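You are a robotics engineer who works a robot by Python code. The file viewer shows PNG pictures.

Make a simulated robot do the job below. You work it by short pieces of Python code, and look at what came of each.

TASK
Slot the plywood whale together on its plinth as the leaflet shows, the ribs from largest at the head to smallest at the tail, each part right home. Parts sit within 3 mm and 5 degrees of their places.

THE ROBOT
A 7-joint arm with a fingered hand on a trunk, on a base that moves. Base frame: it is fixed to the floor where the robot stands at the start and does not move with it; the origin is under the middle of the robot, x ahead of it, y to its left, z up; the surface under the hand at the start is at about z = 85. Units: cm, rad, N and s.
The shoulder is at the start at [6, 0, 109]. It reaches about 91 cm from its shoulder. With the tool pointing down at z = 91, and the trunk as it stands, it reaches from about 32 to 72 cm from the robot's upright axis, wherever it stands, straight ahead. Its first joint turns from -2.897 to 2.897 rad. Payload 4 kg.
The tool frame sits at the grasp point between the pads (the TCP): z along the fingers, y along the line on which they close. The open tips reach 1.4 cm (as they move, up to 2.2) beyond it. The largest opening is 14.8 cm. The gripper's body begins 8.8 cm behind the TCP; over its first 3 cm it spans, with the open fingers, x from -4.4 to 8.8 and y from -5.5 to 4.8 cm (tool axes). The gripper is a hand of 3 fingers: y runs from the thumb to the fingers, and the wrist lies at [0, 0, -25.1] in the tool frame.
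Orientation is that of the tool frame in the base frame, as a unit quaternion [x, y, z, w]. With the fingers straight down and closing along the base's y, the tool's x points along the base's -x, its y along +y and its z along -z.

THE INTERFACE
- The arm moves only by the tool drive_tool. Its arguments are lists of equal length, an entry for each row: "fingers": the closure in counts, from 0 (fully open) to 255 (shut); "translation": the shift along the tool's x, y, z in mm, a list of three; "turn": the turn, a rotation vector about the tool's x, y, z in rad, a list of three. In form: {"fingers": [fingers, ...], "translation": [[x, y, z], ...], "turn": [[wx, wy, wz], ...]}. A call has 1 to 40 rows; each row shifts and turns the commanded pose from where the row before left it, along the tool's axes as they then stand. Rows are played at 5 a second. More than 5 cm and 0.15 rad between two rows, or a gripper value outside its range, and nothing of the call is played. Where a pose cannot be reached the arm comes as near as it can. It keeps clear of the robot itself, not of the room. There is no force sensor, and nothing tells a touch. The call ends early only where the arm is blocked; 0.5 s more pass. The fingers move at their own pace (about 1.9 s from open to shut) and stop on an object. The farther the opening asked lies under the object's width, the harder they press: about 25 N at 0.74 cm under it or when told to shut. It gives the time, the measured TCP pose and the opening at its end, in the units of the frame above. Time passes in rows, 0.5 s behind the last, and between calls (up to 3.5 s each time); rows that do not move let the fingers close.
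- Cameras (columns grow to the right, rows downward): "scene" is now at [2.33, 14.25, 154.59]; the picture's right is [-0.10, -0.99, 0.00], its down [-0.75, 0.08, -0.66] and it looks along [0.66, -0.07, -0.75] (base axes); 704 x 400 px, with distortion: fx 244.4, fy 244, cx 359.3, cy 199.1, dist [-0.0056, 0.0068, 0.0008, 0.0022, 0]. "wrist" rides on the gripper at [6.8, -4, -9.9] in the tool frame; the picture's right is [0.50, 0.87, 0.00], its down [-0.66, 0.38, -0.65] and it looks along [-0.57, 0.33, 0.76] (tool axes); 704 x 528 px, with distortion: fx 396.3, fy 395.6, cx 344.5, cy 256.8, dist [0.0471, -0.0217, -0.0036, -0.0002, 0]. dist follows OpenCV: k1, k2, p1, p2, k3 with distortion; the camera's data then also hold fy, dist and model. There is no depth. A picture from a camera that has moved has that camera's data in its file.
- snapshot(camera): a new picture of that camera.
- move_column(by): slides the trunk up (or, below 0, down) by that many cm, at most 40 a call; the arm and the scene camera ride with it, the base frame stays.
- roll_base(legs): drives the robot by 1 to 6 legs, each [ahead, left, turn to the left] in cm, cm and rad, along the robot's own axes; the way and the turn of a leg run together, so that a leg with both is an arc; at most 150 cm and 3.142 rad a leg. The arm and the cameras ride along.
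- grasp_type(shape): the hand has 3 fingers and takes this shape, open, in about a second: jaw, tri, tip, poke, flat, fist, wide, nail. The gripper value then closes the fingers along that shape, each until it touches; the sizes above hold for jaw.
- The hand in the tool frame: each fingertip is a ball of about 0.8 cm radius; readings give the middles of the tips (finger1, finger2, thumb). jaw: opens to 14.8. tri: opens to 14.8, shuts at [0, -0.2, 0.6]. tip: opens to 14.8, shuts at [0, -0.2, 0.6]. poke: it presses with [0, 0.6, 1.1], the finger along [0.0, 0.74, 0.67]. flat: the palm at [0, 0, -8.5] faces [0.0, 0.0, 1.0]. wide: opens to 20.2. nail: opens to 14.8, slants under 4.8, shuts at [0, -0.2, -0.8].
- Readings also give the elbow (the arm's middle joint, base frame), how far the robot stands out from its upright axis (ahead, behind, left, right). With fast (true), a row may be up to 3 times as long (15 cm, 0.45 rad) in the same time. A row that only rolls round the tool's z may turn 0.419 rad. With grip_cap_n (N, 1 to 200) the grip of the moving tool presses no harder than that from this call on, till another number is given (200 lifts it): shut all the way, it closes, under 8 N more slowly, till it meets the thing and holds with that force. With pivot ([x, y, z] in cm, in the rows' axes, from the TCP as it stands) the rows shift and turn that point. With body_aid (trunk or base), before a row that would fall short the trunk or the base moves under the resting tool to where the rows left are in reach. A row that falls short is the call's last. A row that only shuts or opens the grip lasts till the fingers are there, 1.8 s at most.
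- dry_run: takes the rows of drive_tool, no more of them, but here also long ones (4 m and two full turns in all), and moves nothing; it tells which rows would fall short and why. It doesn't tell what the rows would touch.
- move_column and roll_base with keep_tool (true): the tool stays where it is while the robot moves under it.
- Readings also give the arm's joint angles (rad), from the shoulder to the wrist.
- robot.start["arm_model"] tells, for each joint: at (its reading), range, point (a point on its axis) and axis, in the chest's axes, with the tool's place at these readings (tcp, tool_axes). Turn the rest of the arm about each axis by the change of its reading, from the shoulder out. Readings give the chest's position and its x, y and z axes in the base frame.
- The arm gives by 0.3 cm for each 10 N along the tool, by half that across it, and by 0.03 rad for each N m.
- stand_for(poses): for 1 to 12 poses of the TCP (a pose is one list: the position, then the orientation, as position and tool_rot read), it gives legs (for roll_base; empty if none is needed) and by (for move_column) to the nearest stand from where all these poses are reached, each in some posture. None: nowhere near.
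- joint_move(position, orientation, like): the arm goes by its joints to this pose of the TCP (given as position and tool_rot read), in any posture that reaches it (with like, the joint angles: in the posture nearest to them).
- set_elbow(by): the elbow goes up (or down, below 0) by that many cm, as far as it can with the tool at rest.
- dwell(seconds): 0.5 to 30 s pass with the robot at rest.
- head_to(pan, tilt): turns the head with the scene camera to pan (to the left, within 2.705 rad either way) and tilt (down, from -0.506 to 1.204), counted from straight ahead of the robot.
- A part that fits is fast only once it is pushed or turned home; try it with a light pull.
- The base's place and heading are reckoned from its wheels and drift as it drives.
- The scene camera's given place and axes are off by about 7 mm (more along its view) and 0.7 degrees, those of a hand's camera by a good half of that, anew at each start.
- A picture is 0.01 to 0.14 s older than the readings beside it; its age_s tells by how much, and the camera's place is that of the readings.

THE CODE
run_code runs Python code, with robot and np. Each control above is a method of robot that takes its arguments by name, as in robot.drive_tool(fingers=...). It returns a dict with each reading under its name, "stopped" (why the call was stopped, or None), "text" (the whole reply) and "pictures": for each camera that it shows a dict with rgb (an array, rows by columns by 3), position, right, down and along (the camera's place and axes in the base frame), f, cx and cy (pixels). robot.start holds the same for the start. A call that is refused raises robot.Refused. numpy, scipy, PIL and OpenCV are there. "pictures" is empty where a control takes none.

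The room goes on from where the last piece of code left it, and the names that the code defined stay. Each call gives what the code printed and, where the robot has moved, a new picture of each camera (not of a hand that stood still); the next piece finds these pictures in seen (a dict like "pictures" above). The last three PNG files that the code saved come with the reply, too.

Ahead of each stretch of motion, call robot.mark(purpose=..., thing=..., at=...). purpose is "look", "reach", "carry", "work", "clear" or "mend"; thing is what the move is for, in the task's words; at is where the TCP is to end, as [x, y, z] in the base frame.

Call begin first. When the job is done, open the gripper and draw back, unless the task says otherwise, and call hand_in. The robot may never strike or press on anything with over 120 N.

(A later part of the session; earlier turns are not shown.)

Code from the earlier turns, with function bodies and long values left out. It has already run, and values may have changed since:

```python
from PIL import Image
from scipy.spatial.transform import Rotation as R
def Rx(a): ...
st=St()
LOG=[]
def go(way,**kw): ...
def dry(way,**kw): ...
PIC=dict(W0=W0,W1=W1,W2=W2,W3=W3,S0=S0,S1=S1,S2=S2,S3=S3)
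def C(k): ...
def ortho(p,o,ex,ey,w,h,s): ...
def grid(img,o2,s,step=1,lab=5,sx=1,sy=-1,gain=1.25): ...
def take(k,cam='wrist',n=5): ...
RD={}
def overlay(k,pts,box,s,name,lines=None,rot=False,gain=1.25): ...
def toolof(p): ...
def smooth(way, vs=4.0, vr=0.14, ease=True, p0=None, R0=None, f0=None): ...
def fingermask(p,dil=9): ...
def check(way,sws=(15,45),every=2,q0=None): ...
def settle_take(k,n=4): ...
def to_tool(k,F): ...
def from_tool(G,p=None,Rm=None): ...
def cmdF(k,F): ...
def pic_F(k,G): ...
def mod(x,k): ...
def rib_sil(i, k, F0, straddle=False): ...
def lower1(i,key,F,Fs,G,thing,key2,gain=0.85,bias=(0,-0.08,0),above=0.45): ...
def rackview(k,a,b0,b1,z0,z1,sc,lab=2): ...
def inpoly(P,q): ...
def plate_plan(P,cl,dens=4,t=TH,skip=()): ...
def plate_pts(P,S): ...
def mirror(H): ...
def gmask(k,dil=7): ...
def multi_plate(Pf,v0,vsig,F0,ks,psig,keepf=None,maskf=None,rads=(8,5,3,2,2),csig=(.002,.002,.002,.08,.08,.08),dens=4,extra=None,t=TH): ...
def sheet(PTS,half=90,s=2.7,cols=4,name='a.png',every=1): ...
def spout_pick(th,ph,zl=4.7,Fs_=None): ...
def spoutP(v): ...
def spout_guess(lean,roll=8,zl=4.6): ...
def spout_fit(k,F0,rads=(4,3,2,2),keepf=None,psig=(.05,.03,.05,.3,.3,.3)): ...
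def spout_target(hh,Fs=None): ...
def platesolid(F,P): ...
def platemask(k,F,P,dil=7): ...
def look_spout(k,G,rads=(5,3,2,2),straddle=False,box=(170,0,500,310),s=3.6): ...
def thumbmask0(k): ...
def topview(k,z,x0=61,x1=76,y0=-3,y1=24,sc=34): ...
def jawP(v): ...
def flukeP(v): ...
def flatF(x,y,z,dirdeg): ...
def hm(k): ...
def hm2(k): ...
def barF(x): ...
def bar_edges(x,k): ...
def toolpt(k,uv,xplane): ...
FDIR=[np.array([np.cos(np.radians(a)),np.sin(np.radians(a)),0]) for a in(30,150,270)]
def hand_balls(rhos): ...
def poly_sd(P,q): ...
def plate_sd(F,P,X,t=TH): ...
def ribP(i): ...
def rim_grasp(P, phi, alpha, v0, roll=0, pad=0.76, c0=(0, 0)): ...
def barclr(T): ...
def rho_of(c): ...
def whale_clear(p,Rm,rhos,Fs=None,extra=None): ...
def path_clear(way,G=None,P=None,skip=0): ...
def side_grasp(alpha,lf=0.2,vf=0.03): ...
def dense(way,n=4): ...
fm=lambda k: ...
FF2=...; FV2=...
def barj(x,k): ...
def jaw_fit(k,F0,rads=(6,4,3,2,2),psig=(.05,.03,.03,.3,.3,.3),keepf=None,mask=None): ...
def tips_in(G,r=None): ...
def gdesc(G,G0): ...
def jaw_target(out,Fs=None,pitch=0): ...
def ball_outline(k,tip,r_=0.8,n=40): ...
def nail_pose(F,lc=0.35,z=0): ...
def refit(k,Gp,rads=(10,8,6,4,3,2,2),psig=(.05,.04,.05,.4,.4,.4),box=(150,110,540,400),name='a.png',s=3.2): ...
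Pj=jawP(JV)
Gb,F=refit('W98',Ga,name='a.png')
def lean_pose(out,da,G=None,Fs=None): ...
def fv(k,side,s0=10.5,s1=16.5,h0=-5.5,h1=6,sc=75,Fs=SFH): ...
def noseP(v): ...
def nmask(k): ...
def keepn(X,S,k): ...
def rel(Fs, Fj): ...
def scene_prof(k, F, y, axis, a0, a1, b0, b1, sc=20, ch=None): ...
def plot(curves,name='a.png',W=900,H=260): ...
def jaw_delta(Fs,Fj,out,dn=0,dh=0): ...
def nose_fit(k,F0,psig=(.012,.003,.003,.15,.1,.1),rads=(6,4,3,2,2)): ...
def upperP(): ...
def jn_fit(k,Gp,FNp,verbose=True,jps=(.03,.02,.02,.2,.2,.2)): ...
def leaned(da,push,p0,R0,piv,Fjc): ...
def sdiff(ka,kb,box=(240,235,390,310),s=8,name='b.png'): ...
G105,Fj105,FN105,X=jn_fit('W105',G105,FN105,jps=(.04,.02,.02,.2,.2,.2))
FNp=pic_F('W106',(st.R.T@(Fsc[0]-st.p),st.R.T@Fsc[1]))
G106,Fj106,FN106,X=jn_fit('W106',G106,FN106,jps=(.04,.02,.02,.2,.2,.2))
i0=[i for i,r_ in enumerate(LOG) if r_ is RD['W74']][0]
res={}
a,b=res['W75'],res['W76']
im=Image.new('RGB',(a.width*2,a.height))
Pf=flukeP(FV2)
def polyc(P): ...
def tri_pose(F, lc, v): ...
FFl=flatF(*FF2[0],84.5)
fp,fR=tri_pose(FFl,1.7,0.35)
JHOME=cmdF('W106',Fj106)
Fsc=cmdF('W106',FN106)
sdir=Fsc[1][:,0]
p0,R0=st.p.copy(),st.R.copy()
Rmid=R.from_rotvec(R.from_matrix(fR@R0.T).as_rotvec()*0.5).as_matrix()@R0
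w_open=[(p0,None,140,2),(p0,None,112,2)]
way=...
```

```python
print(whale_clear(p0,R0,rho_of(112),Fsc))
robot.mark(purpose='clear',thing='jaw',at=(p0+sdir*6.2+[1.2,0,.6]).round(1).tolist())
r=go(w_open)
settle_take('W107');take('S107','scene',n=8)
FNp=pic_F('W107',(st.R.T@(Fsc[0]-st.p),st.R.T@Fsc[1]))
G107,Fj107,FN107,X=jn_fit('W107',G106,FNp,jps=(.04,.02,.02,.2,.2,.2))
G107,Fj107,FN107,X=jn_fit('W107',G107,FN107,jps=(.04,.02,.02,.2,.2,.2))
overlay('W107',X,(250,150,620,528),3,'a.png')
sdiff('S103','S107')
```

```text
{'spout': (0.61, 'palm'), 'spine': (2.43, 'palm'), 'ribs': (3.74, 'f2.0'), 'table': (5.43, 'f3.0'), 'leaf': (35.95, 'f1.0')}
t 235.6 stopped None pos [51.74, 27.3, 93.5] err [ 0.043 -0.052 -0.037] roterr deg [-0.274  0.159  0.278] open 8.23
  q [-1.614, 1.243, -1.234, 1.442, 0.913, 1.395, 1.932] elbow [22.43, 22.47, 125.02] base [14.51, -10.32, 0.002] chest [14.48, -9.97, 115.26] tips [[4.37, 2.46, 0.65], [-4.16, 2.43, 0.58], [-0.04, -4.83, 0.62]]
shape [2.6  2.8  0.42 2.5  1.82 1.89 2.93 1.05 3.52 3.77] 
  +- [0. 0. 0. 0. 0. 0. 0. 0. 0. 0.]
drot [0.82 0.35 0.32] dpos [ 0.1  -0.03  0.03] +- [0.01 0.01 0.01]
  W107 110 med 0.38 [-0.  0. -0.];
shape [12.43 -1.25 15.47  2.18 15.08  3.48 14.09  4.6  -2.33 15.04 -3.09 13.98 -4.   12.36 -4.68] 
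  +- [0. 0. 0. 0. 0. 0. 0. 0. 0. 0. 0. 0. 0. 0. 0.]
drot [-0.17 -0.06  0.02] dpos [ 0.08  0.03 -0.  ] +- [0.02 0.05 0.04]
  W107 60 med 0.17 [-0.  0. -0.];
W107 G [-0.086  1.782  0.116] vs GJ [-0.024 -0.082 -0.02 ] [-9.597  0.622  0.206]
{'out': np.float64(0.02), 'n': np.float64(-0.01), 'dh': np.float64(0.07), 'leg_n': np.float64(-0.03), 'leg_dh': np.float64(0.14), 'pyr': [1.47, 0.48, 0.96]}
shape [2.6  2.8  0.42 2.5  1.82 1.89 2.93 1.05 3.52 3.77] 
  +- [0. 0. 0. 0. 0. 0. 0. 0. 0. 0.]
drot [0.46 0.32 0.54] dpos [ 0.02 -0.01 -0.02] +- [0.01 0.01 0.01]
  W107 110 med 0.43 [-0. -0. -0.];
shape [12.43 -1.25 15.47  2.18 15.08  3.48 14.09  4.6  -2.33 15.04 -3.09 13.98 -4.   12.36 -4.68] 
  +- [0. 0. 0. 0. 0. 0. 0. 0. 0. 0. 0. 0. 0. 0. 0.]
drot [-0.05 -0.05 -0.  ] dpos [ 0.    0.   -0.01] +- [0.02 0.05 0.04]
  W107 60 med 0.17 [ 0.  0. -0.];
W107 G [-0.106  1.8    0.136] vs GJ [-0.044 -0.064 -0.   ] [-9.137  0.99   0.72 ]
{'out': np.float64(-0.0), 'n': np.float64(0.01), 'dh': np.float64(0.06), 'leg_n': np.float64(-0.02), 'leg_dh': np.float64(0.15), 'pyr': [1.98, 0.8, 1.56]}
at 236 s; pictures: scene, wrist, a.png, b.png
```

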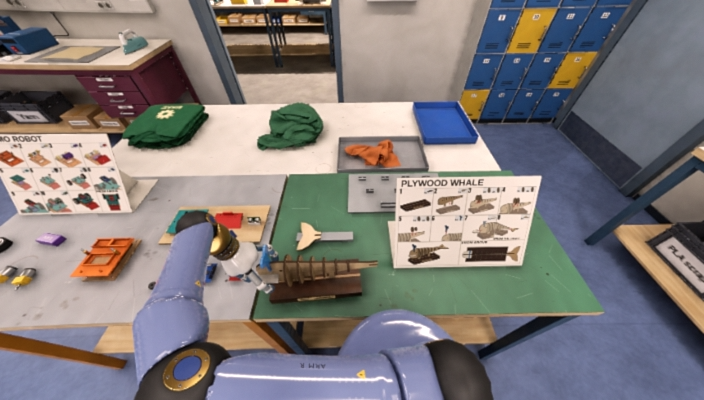

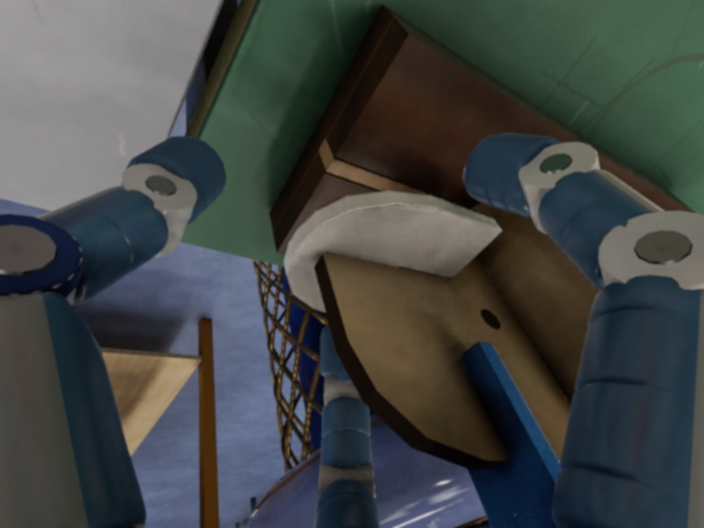

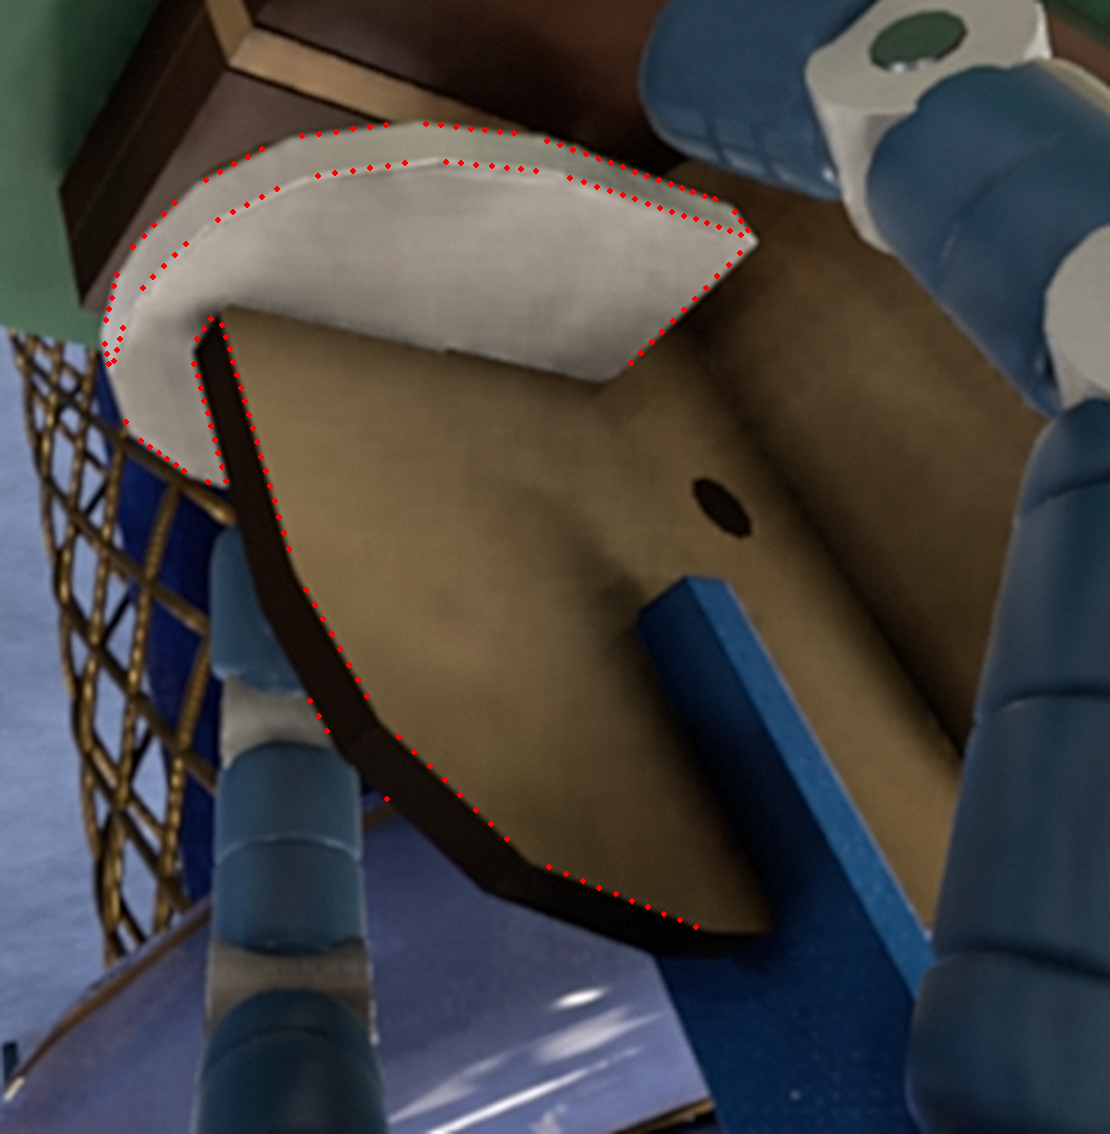

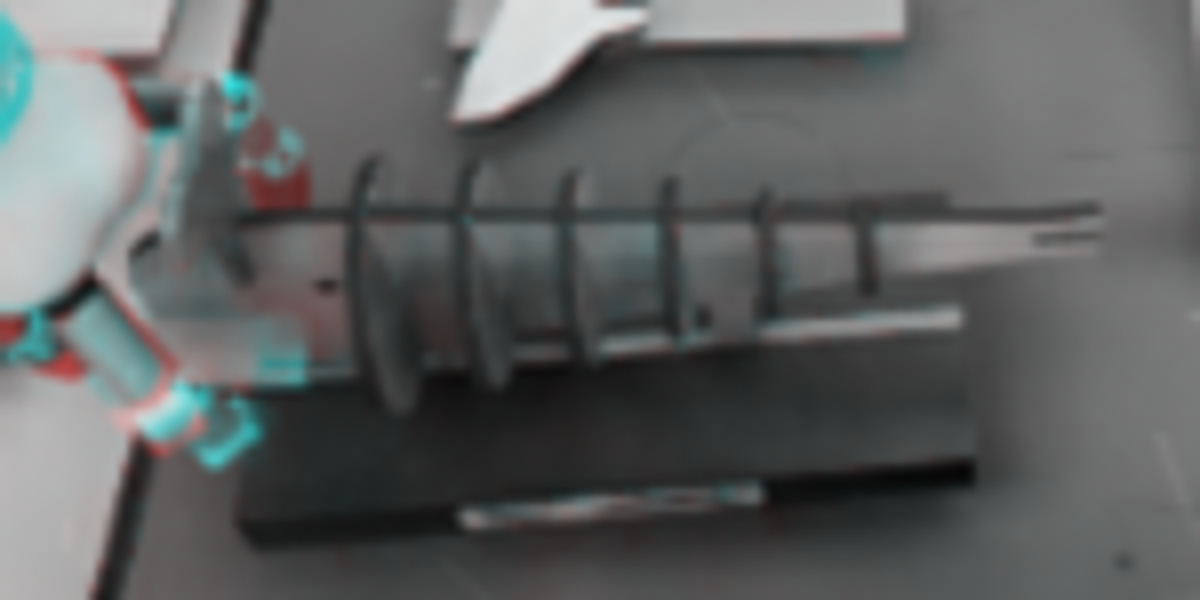

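```python
r=go(way[:3])
robot.mark(purpose='reach',thing='fluke',at=fp.round(1).tolist())
r=go(way[3:])
settle_take('W108');take('S108','scene',n=8)
def fluke_fit(k,F0,rads=(10,8,6,4,3,2,2),psig=(.02,.04,.02,.4,.4,.3),mask=None,keepf=None):
    v,F,PTS,FK=multi_plate(flukeP,FV2,[.001]*13,F0,[k],psig,maskf=(lambda k:fingermask(PIC[k],7)) if mask is None else mask,csig=[1e-4]*6,rads=rads,dens=4,keepf=keepf);return F,PTS[k]
F,X=fluke_fit('W108',FFl);FF108=F
print(F,cmdF('W108',F)[0],np.degrees(np.arctan2(F[1][1,2],F[1][0,2])));print(tips_in(to_tool('W108',F)))
overlay('W108',X,(0,0,704,528),1.8,'a.png')
Image.fromarray(topview('W108',86.87,x0=60,x1=76,y0=9,y1=25,sc=60)).save('b.png')
```

```text
t 236.9 stopped None pos [53.95, 34.01, 94.24] err [-0.171 -0.055  0.047] roterr deg [-0.092  0.194  0.024] open 8.25
  q [-1.51, 1.225, -1.178, 1.264, 1.018, 1.37, 2.033] elbow [25.86, 22.05, 125.47] base [14.51, -10.31, 0.002] chest [14.48, -9.98, 115.26] tips [[4.37, 2.46, 0.65], [-4.16, 2.43, 0.58], [-0.04, -4.83, 0.62]]
t 239.4 stopped None pos [68.12, 15.48, 90.31] err [0.153 0.084 0.004] roterr deg [-0.103  0.234 -0.231] open 5.85
  q [-1.124, 1.22, -1.134, 1.45, 1.14, 1.215, 1.501] elbow [37.19, 17.61, 125.33] base [14.51, -10.31, 0.002] chest [14.48, -9.97, 115.24] tips [[3.23, 1.86, 0.59], [-3.13, 1.89, 0.62], [-0.04, -3.68, 0.65]]
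shape [ 2.22  1.2   1.79 -0.01  4.22  1.81  5.52  3.83  5.83  5.58  3.01  5.19  4.19] 
  +- [0. 0. 0. 0. 0. 0. 0. 0. 0. 0. 0. 0. 0.]
drot [ 0.19  0.39 -0.02] dpos [0.05 0.13 0.02] +- [0.01 0.01 0.  ]
  W108 173 med 0.13 [-0.  0.  0.];
(array([67.761, 13.731, 87.31 ]), array([[-0.996, -0.   ,  0.089],
       [ 0.089,  0.003,  0.996],
       [-0.   ,  1.   , -0.003]])) [67.575 13.674 87.187] 84.89361964175703
[[-3.46, 2.52, -0.14], [2.9, 2.51, -0.12], [-0.24, 2.48, 5.43]]
at 239 s; pictures: scene, wrist, a.png, b.png
```

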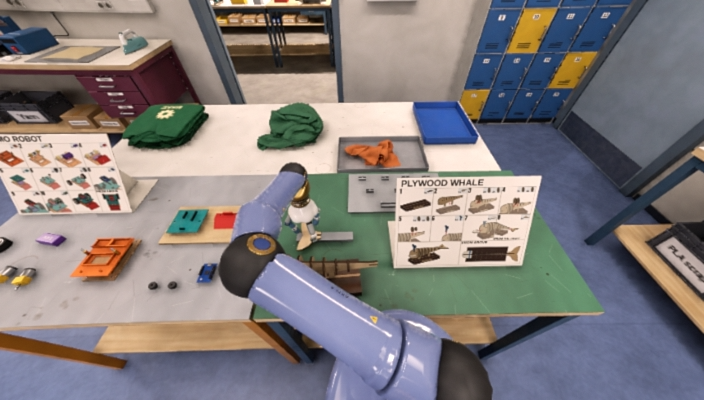

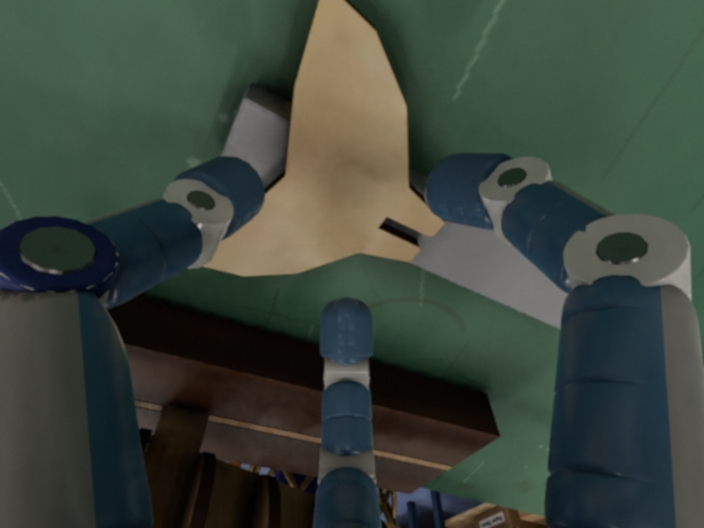

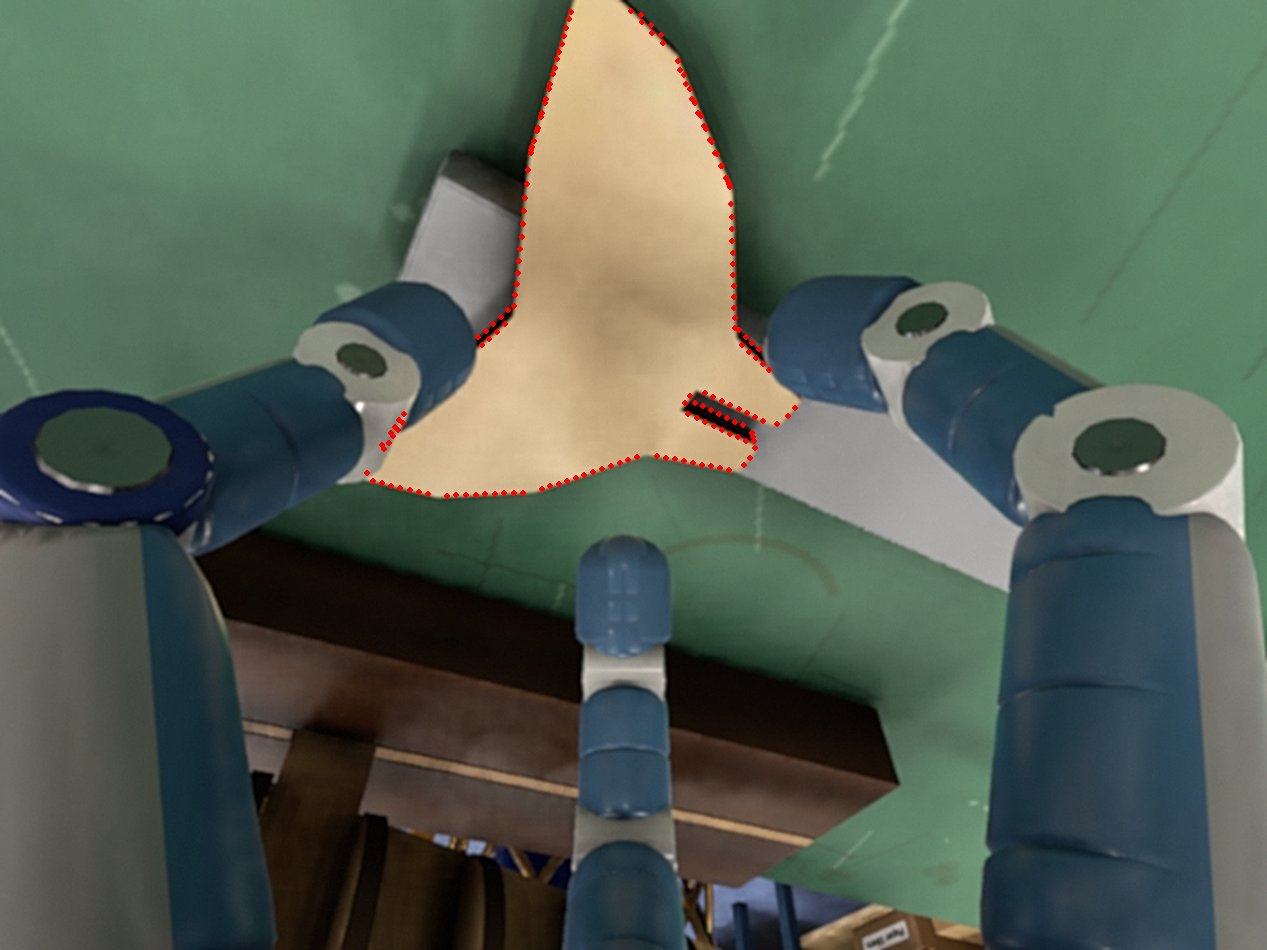

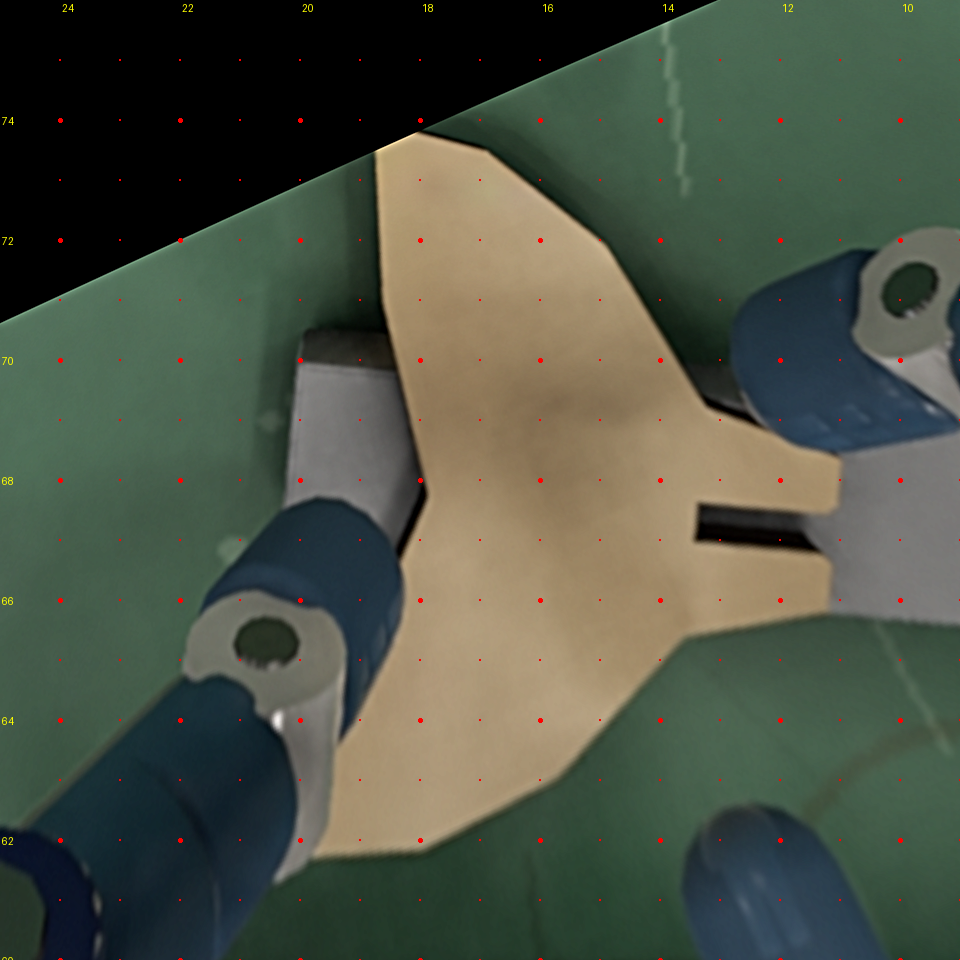

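```python
def planview(k,F,y,l0,l1,x0,x1,sc=70):
    return grid(ortho(C(k),F[0]+F[1]@[x0,y,l1],-F[1][:,2],F[1][:,0],l1-l0,x1-x0,sc),(l1,x0),sc,1,1,sx=-1,sy=1,gain=1.2)
Image.fromarray(planview('W108',FF108,-.3,-8,9,-5,5,80)).save('a.png')
```

```text
at 239 s; pictures: a.png
```

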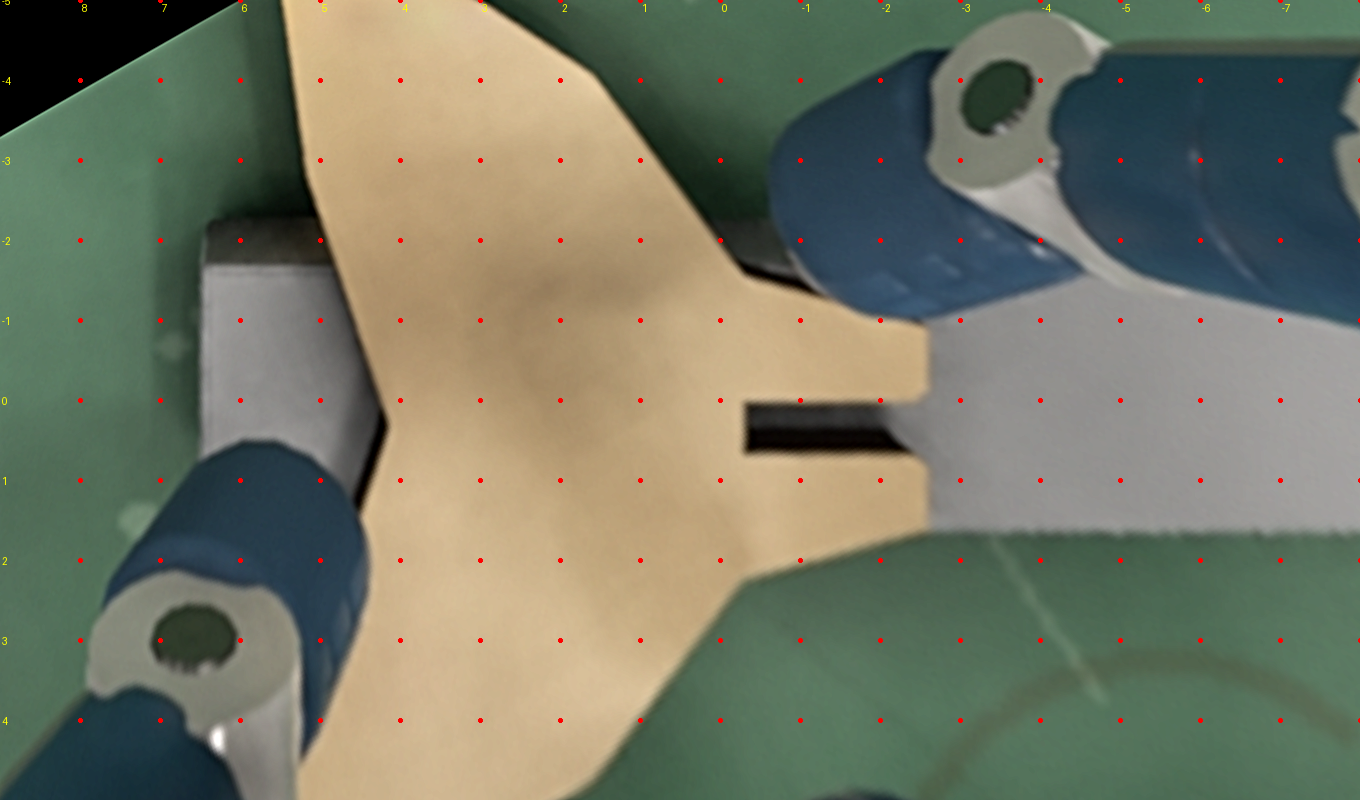

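```python
Fc=cmdF('W108',FF108);FB=flatF(*Fc[0],84.9)
def scoop(F,lf,vf,a,x=0):
    R0=np.c_[[0,0,0.],[0,0,-1.],[0,-1.,0]];R0[:,0]=np.cross(R0[:,1],R0[:,2]);Rg=Rx(-a)@R0
    return F[0]+F[1]@(np.array([x,vf,lf])-Rg@[0,1.85,0.6]),F[1]@Rg
pA,RA=scoop(FB,-0.13,0.0,4)
T=np.array([d*3.7+[0,0,.6] for d in FDIR]);print(np.round((pA+T@RA.T-FB[0])@FB[1],2),pA-st.p)
way=[(pA+[0,0,1.7],R.from_rotvec(R.from_matrix(RA@st.R.T).as_rotvec()*.6).as_matrix()@st.R,155,2),(pA+[0,0,0.8],RA,155,2),(pA+[0,0,0.25],RA,155,2),(pA,RA,155,2)]
r=go(way)
settle_take('W109')
F,X=fluke_fit('W109',FF108);FF109=F
print(F[0],cmdF('W109',F)[0],np.degrees(np.arctan2(F[1][1,2],F[1][0,2])));print(tips_in(to_tool('W109',F)))
overlay('W109',X,(100,0,600,400),2.4,'a.png')
```

```text
[[-3.2   0.   -0.13]
 [ 3.2   0.   -0.13]
 [ 0.    0.39  5.41]] [-0.243 -0.056 -2.391]
t 240.5 stopped None pos [67.64, 15.37, 87.99] err [-0.084  0.029  0.075] roterr deg [-0.089  0.184 -0.057] open 5.86
  q [-1.101, 1.21, -1.072, 1.522, 1.218, 1.14, 1.401] elbow [37.81, 17.19, 125.45] base [14.51, -10.31, 0.002] chest [14.49, -9.97, 115.24] tips [[3.23, 1.86, 0.59], [-3.13, 1.89, 0.62], [-0.04, -3.68, 0.65]]
shape [ 2.22  1.2   1.79 -0.01  4.22  1.81  5.52  3.83  5.83  5.58  3.01  5.19  4.19] 
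  +- [0. 0. 0. 0. 0. 0. 0. 0. 0. 0. 0. 0. 0.]
drot [ 0.   -0.07 -0.03] dpos [-0.02 -0.06  0.1 ] +- [0.   0.01 0.  ]
  W109 196 med 0.21 [ 0.  0. -0.];
[67.791 13.832 87.245] [67.736 13.748 87.23 ] 84.82009435263755
[[-3.08, -0.04, -0.23], [3.28, -0.06, -0.25], [0.19, 0.32, 5.3]]
at 241 s; pictures: scene, wrist, a.png
```

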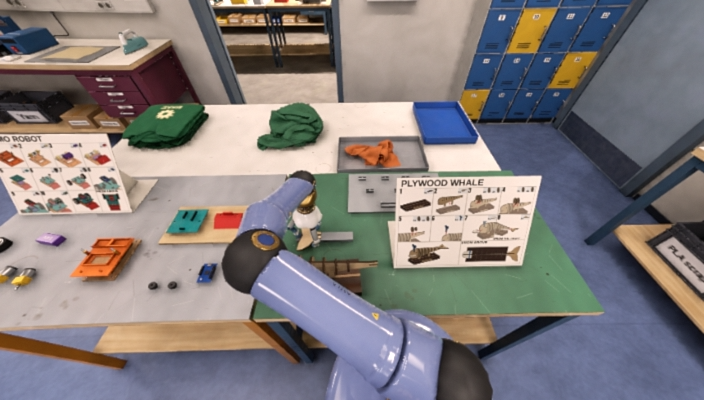

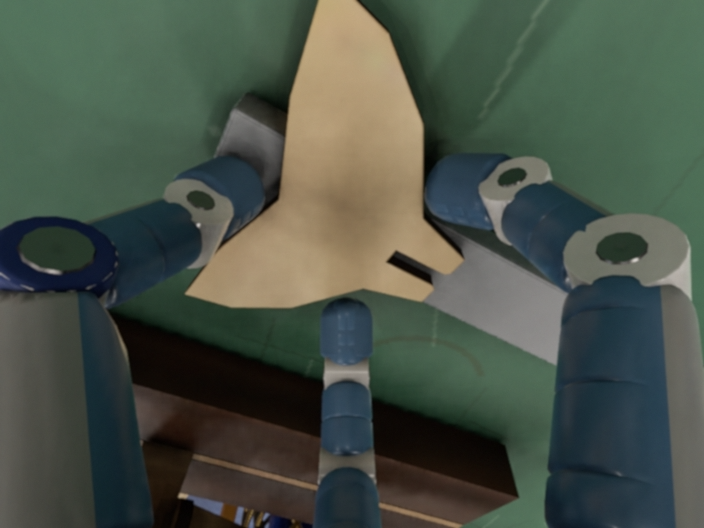

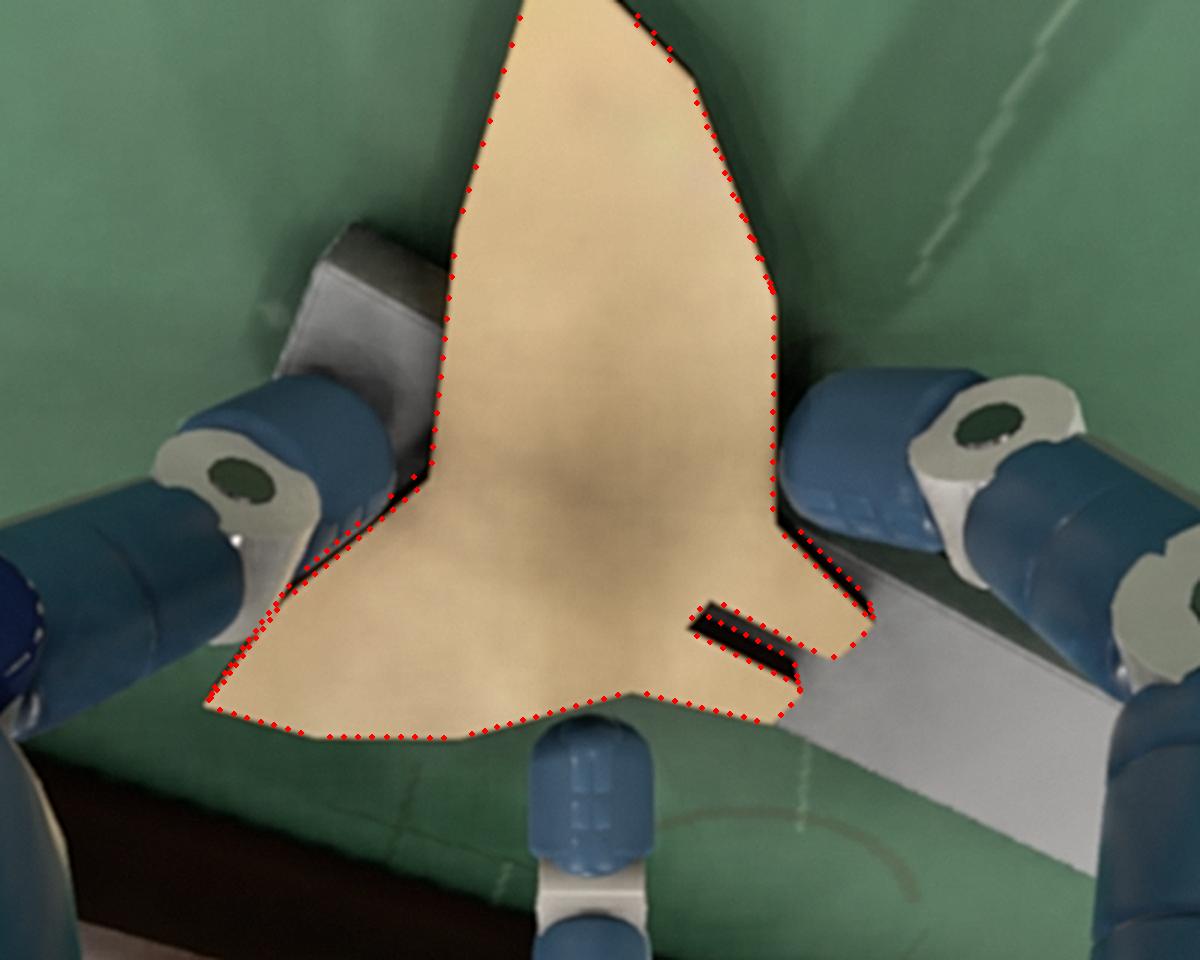

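```python
FB=flatF(67.68,13.73,87.22,84.85)
way=[]
for lf,vf,a in [(0.1,0.03,4),(0.5,0.03,4),(1.0,0.03,4),(1.5,0.03,4),(1.95,0.02,3.8),(2.3,-0.2,2),(2.55,-0.38,0.4),(2.65,-0.43,0)]:
    way.append((*scoop(FB,lf,vf,a),155,2))
robot.mark(purpose='work',thing='fluke',at=way[-1][0].round(1).tolist())
r=go(way)
settle_take('W110')
F0=pic_F('W110',(st.R.T@(FB[0]+FB[1]@[0,0,2.4]-st.p),st.R.T@FB[1]))
F,X=fluke_fit('W110',F0,rads=(14,10,8,6,4,3,2,2),psig=(.02,.06,.02,.4,.3,.4));FF110=F
print(F[0],cmdF('W110',F)[0],FB[1].T@(cmdF('W110',F)[0]-FB[0]),np.degrees(np.arctan2(F[1][1,2],F[1][0,2])));print(tips_in(to_tool('W110',F)))
overlay('W110',X,(100,0,600,400),2.4,'a.png')
```

```text
t 242.5 stopped None pos [68.18, 18.08, 87.51] err [ 0.096 -0.132  0.12 ] roterr deg [-0.104  0.234 -0.123] open 5.86
  q [-1.124, 1.279, -1.098, 1.379, 1.164, 1.192, 1.559] elbow [37.25, 18.0, 123.03] base [14.51, -10.31, 0.002] chest [14.43, -10.09, 115.15] tips [[3.23, 1.86, 0.59], [-3.13, 1.89, 0.62], [-0.04, -3.68, 0.65]]
shape [ 2.22  1.2   1.79 -0.01  4.22  1.81  5.52  3.83  5.83  5.58  3.01  5.19  4.19] 
  +- [0. 0. 0. 0. 0. 0. 0. 0. 0. 0. 0. 0. 0.]
drot [-0.25  1.59 -0.53] dpos [-0.01  0.05  0.29] +- [0.   0.01 0.  ]
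  W110 210 med 0.17 [0. 0. 0.];
[67.884 16.345 87.237] [67.928 16.405 87.272] [-0.007  0.052  2.686] 86.35298639879473
[[-3.22, -0.5, -0.14], [3.14, -0.47, 0.01], [-0.1, -0.56, 5.49]]
at 243 s; pictures: scene, wrist, a.png
```

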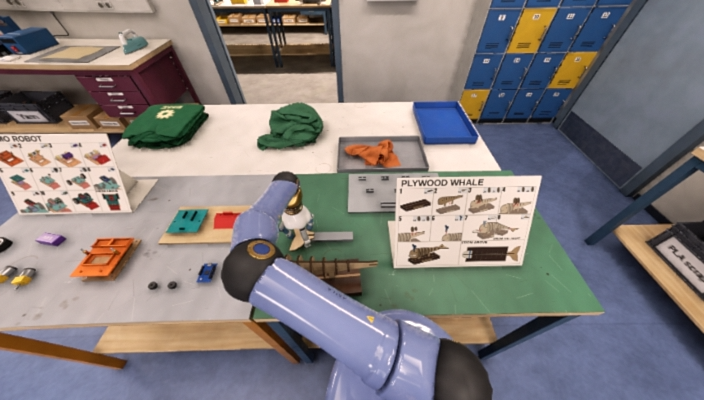

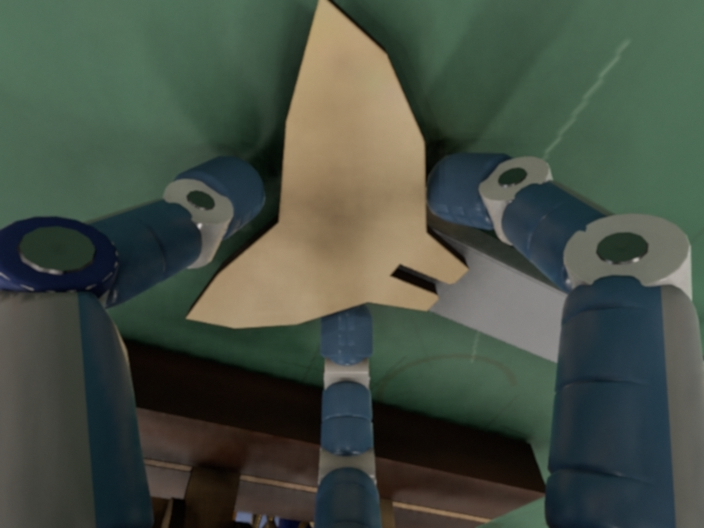

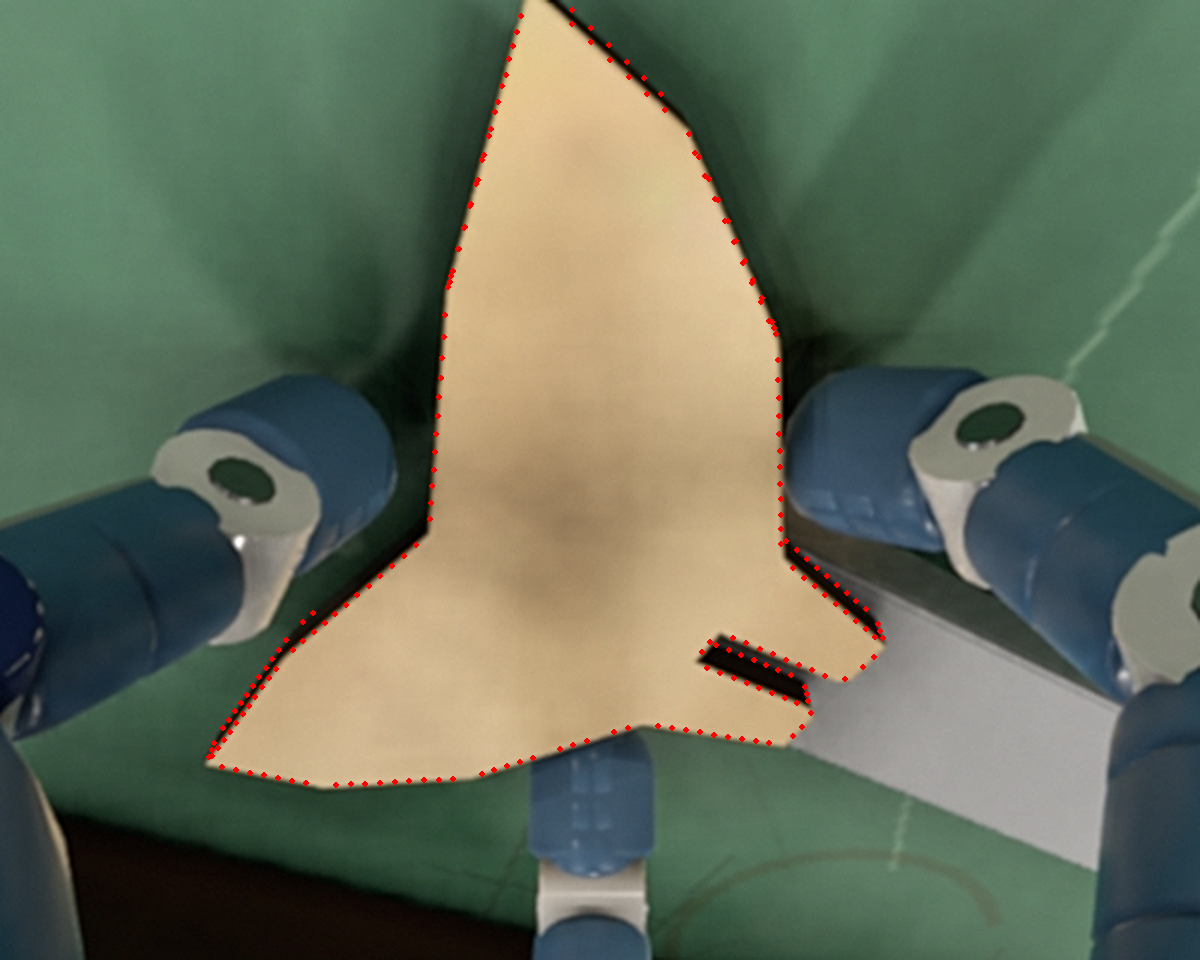

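```python
def frefit(k,Gp,rads=(10,8,6,4,3,2,2),psig=(.04,.06,.04,.4,.4,.4),name=None,mask=None,box=(100,0,600,400),s=2.4):
    F,X=fluke_fit(k,pic_F(k,Gp),rads=rads,psig=psig,mask=mask)
    Gn=to_tool(k,F);print(k,'G',Gn[0],'d',Gn[0]-Gp[0],np.degrees(R.from_matrix(Gp[1].T@Gn[1]).as_rotvec()),tips_in(Gn),'cmd',cmdF(k,F)[0])
    if name: overlay(k,X,box,s,name)
    return Gn,F
H0=to_tool('W110',FF110)
p0=st.p+[0,0,0.04]
robot.mark(purpose='reach',thing='fluke',at=p0.round(1).tolist())
r=go([(p0,None,190,2)],grip_cap_n=4)
settle_take('W111');H1,F=frefit('W111',H0,name='a.png')
robot.mark(purpose='carry',thing='fluke',at=[51.0,-4.7,95.2])
r=go([(p0+[0,0,.5],None,190,2)])
settle_take('W112');H2,F=frefit('W112',H1)
r=robot.dwell(seconds=1.5);st.last=r;LOG.append(r)
settle_take('W113');H3,F=frefit('W113',H2,name='b.png')
```

```text
t 243.4 stopped None pos [68.18, 18.09, 87.52] err [ 0.096 -0.122  0.09 ] roterr deg [-0.094  0.463 -0.123] open 4.99
  q [-1.124, 1.279, -1.098, 1.381, 1.164, 1.192, 1.557] elbow [37.25, 18.0, 123.03] base [14.51, -10.31, 0.002] chest [14.43, -10.09, 115.15] tips [[2.77, 1.55, 0.46], [-2.76, 1.59, 0.59], [-0.01, -3.14, 0.6]]
shape [ 2.22  1.2   1.79 -0.01  4.22  1.81  5.52  3.83  5.83  5.58  3.01  5.19  4.19] 
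  +- [0. 0. 0. 0. 0. 0. 0. 0. 0. 0. 0. 0. 0.]
drot [ 0.29 -0.92 -0.09] dpos [0.03 0.04 0.32] +- [0.   0.01 0.  ]
  W111 176 med 0.21 [-0.  0.  0.];
W111 G [-0.032  1.497  0.081] d [-0.039 -0.317 -0.037] [ 0.289 -0.924 -0.089] [[-2.8, -0.41, -0.09], [2.73, -0.48, -0.06], [-0.07, -0.52, 4.64]] cmd [67.918 16.724 87.349]
t 244.1 stopped None pos [68.15, 18.07, 87.96] err [ 0.066 -0.142  0.03 ] roterr deg [-0.094  0.463 -0.123] open 4.87
  q [-1.126, 1.271, -1.101, 1.381, 1.157, 1.199, 1.56] elbow [37.39, 18.01, 123.69] base [14.51, -10.31, 0.002] chest [14.43, -10.09, 115.15] tips [[2.74, 1.61, 0.55], [-2.76, 1.59, 0.59], [-0.01, -3.14, 0.6]]
shape [ 2.22  1.2   1.79 -0.01  4.22  1.81  5.52  3.83  5.83  5.58  3.01  5.19  4.19] 
  +- [0. 0. 0. 0. 0. 0. 0. 0. 0. 0. 0. 0. 0.]
drot [-0.3   0.05 -0.08] dpos [ 0.01 -0.04  0.01] +- [0.   0.01 0.  ]
  W112 171 med 0.22 [-0.  0. -0.];
W112 G [-0.037  1.491  0.126] d [-0.005 -0.006  0.044] [-0.304  0.054 -0.083] [[-2.77, -0.46, -0.16], [2.73, -0.43, -0.07], [-0.08, -0.5, 4.63]] cmd [67.913 16.731 87.804]
shape [ 2.22  1.2   1.79 -0.01  4.22  1.81  5.52  3.83  5.83  5.58  3.01  5.19  4.19] 
  +- [0. 0. 0. 0. 0. 0. 0. 0. 0. 0. 0. 0. 0.]
drot [0.44 0.12 0.92] dpos [-0.02  0.01  0.05] +- [0.   0.01 0.  ]
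  W113 169 med 0.20 [0. 0. 0.];
W113 G [-0.02   1.437  0.118] d [ 0.017 -0.053 -0.008] [0.445 0.117 0.923] [[-2.81, -0.49, -0.1], [2.74, -0.48, -0.11], [-0.21, -0.5, 4.7]] cmd [67.935 16.782 87.812]
at 246 s; pictures: scene, wrist, a.png, b.png
```

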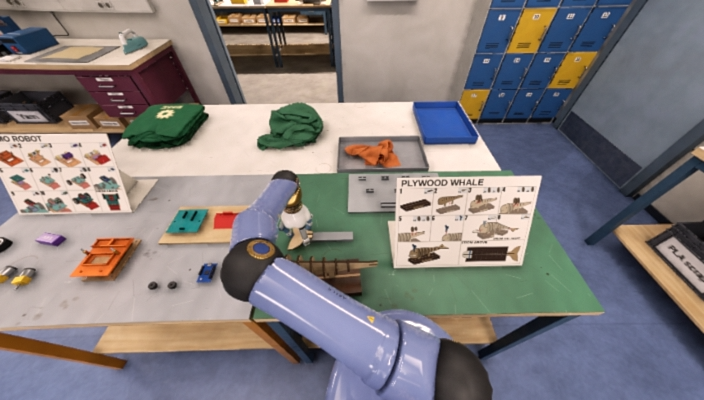

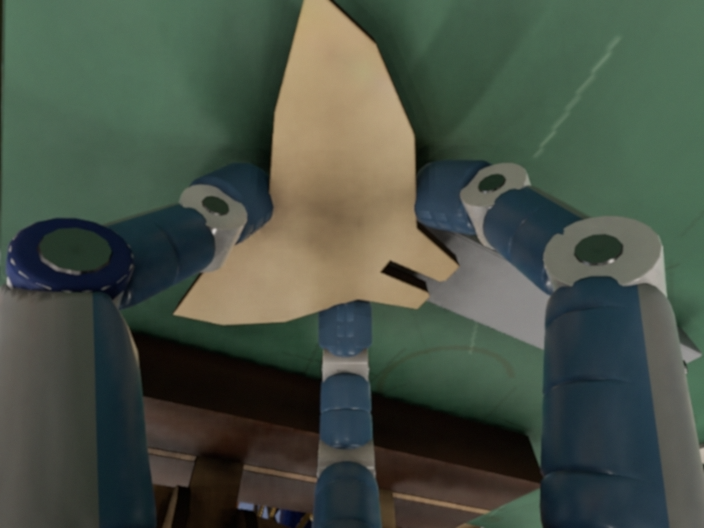

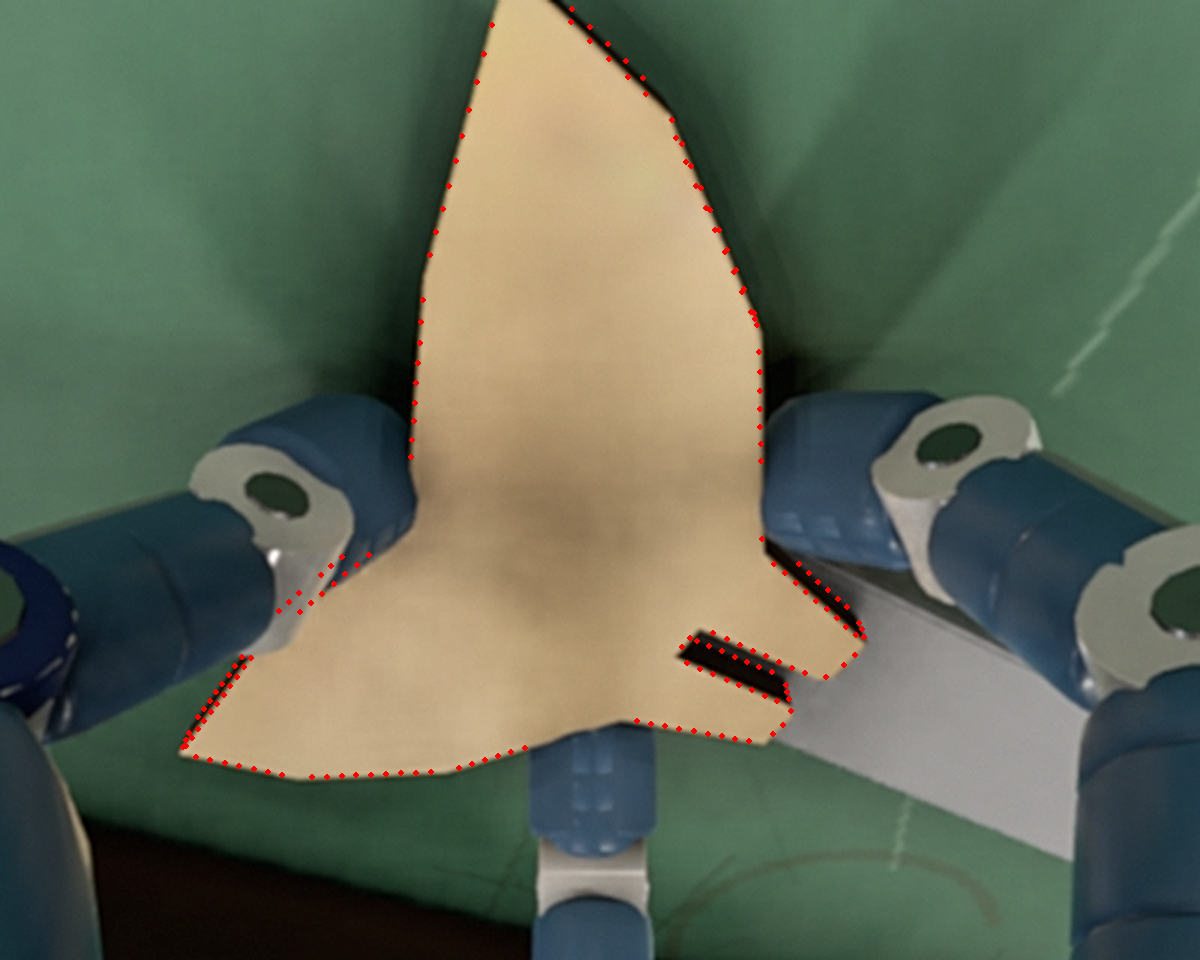

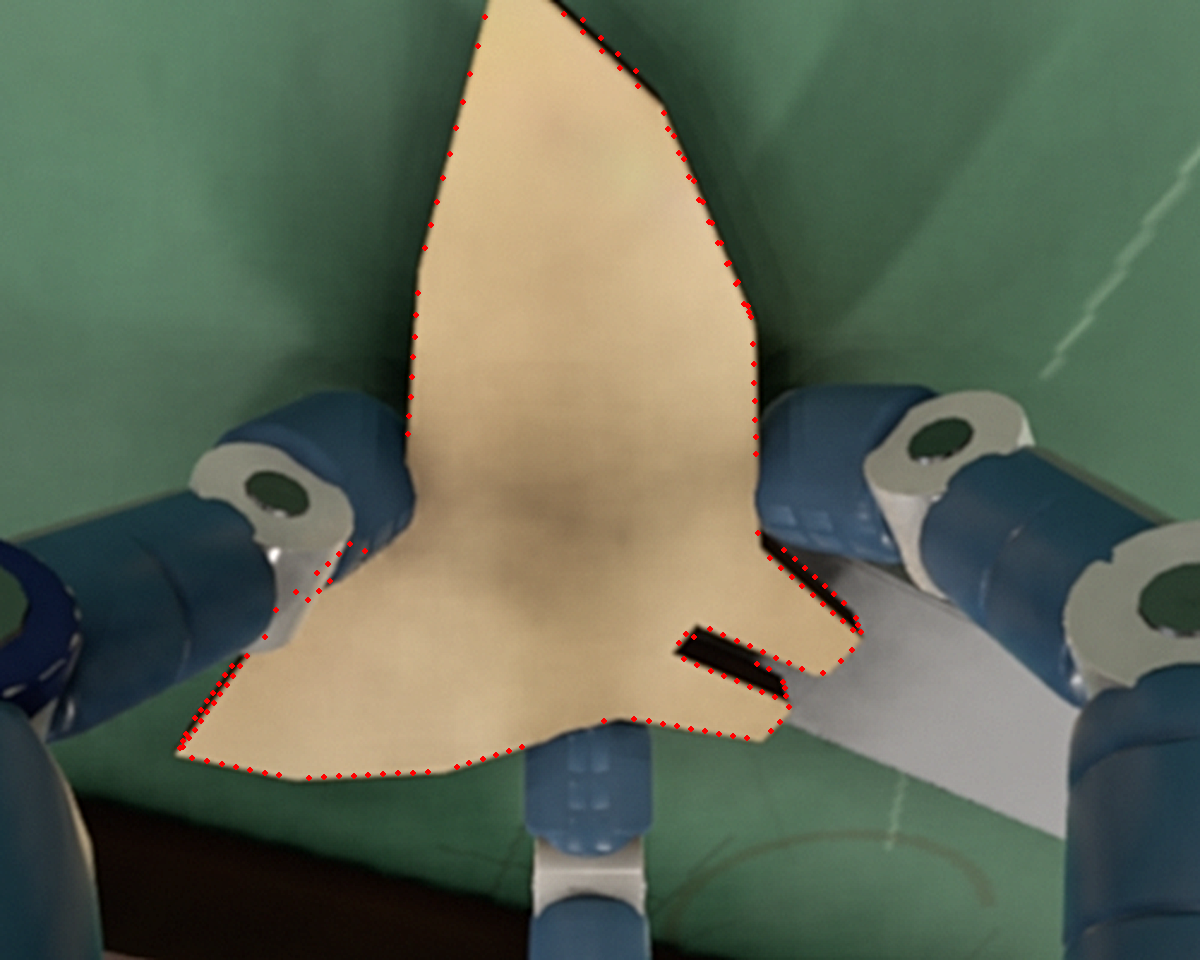

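```python
print(st.last['opening'],st.last['fingertips'])
r=robot.dwell(seconds=2);st.last=r;LOG.append(r);print(r['opening'],r['fingertips'])
settle_take('W114');H4,F=frefit('W114',H3)
sdiff('W113','W114',box=(150,0,530,360),s=3,name='a.png')
```

```text
4.86 [[2.79, 1.5, 0.62], [-2.76, 1.59, 0.59], [0.12, -3.26, 0.63]]
4.86 [[2.79, 1.5, 0.62], [-2.76, 1.59, 0.59], [0.12, -3.26, 0.63]]
shape [ 2.22  1.2   1.79 -0.01  4.22  1.81  5.52  3.83  5.83  5.58  3.01  5.19  4.19] 
  +- [0. 0. 0. 0. 0. 0. 0. 0. 0. 0. 0. 0. 0.]
drot [0.03 0.01 0.01] dpos [-0.  0. -0.] +- [0.   0.01 0.  ]
  W114 169 med 0.19 [ 0. -0.  0.];
W114 G [-0.02   1.438  0.118] d [ 0.     0.001 -0.   ] [0.027 0.008 0.009] [[-2.81, -0.49, -0.1], [2.74, -0.48, -0.11], [-0.21, -0.49, 4.7]] cmd [67.935 16.781 87.812]
at 248 s; pictures: scene, wrist, a.png
```

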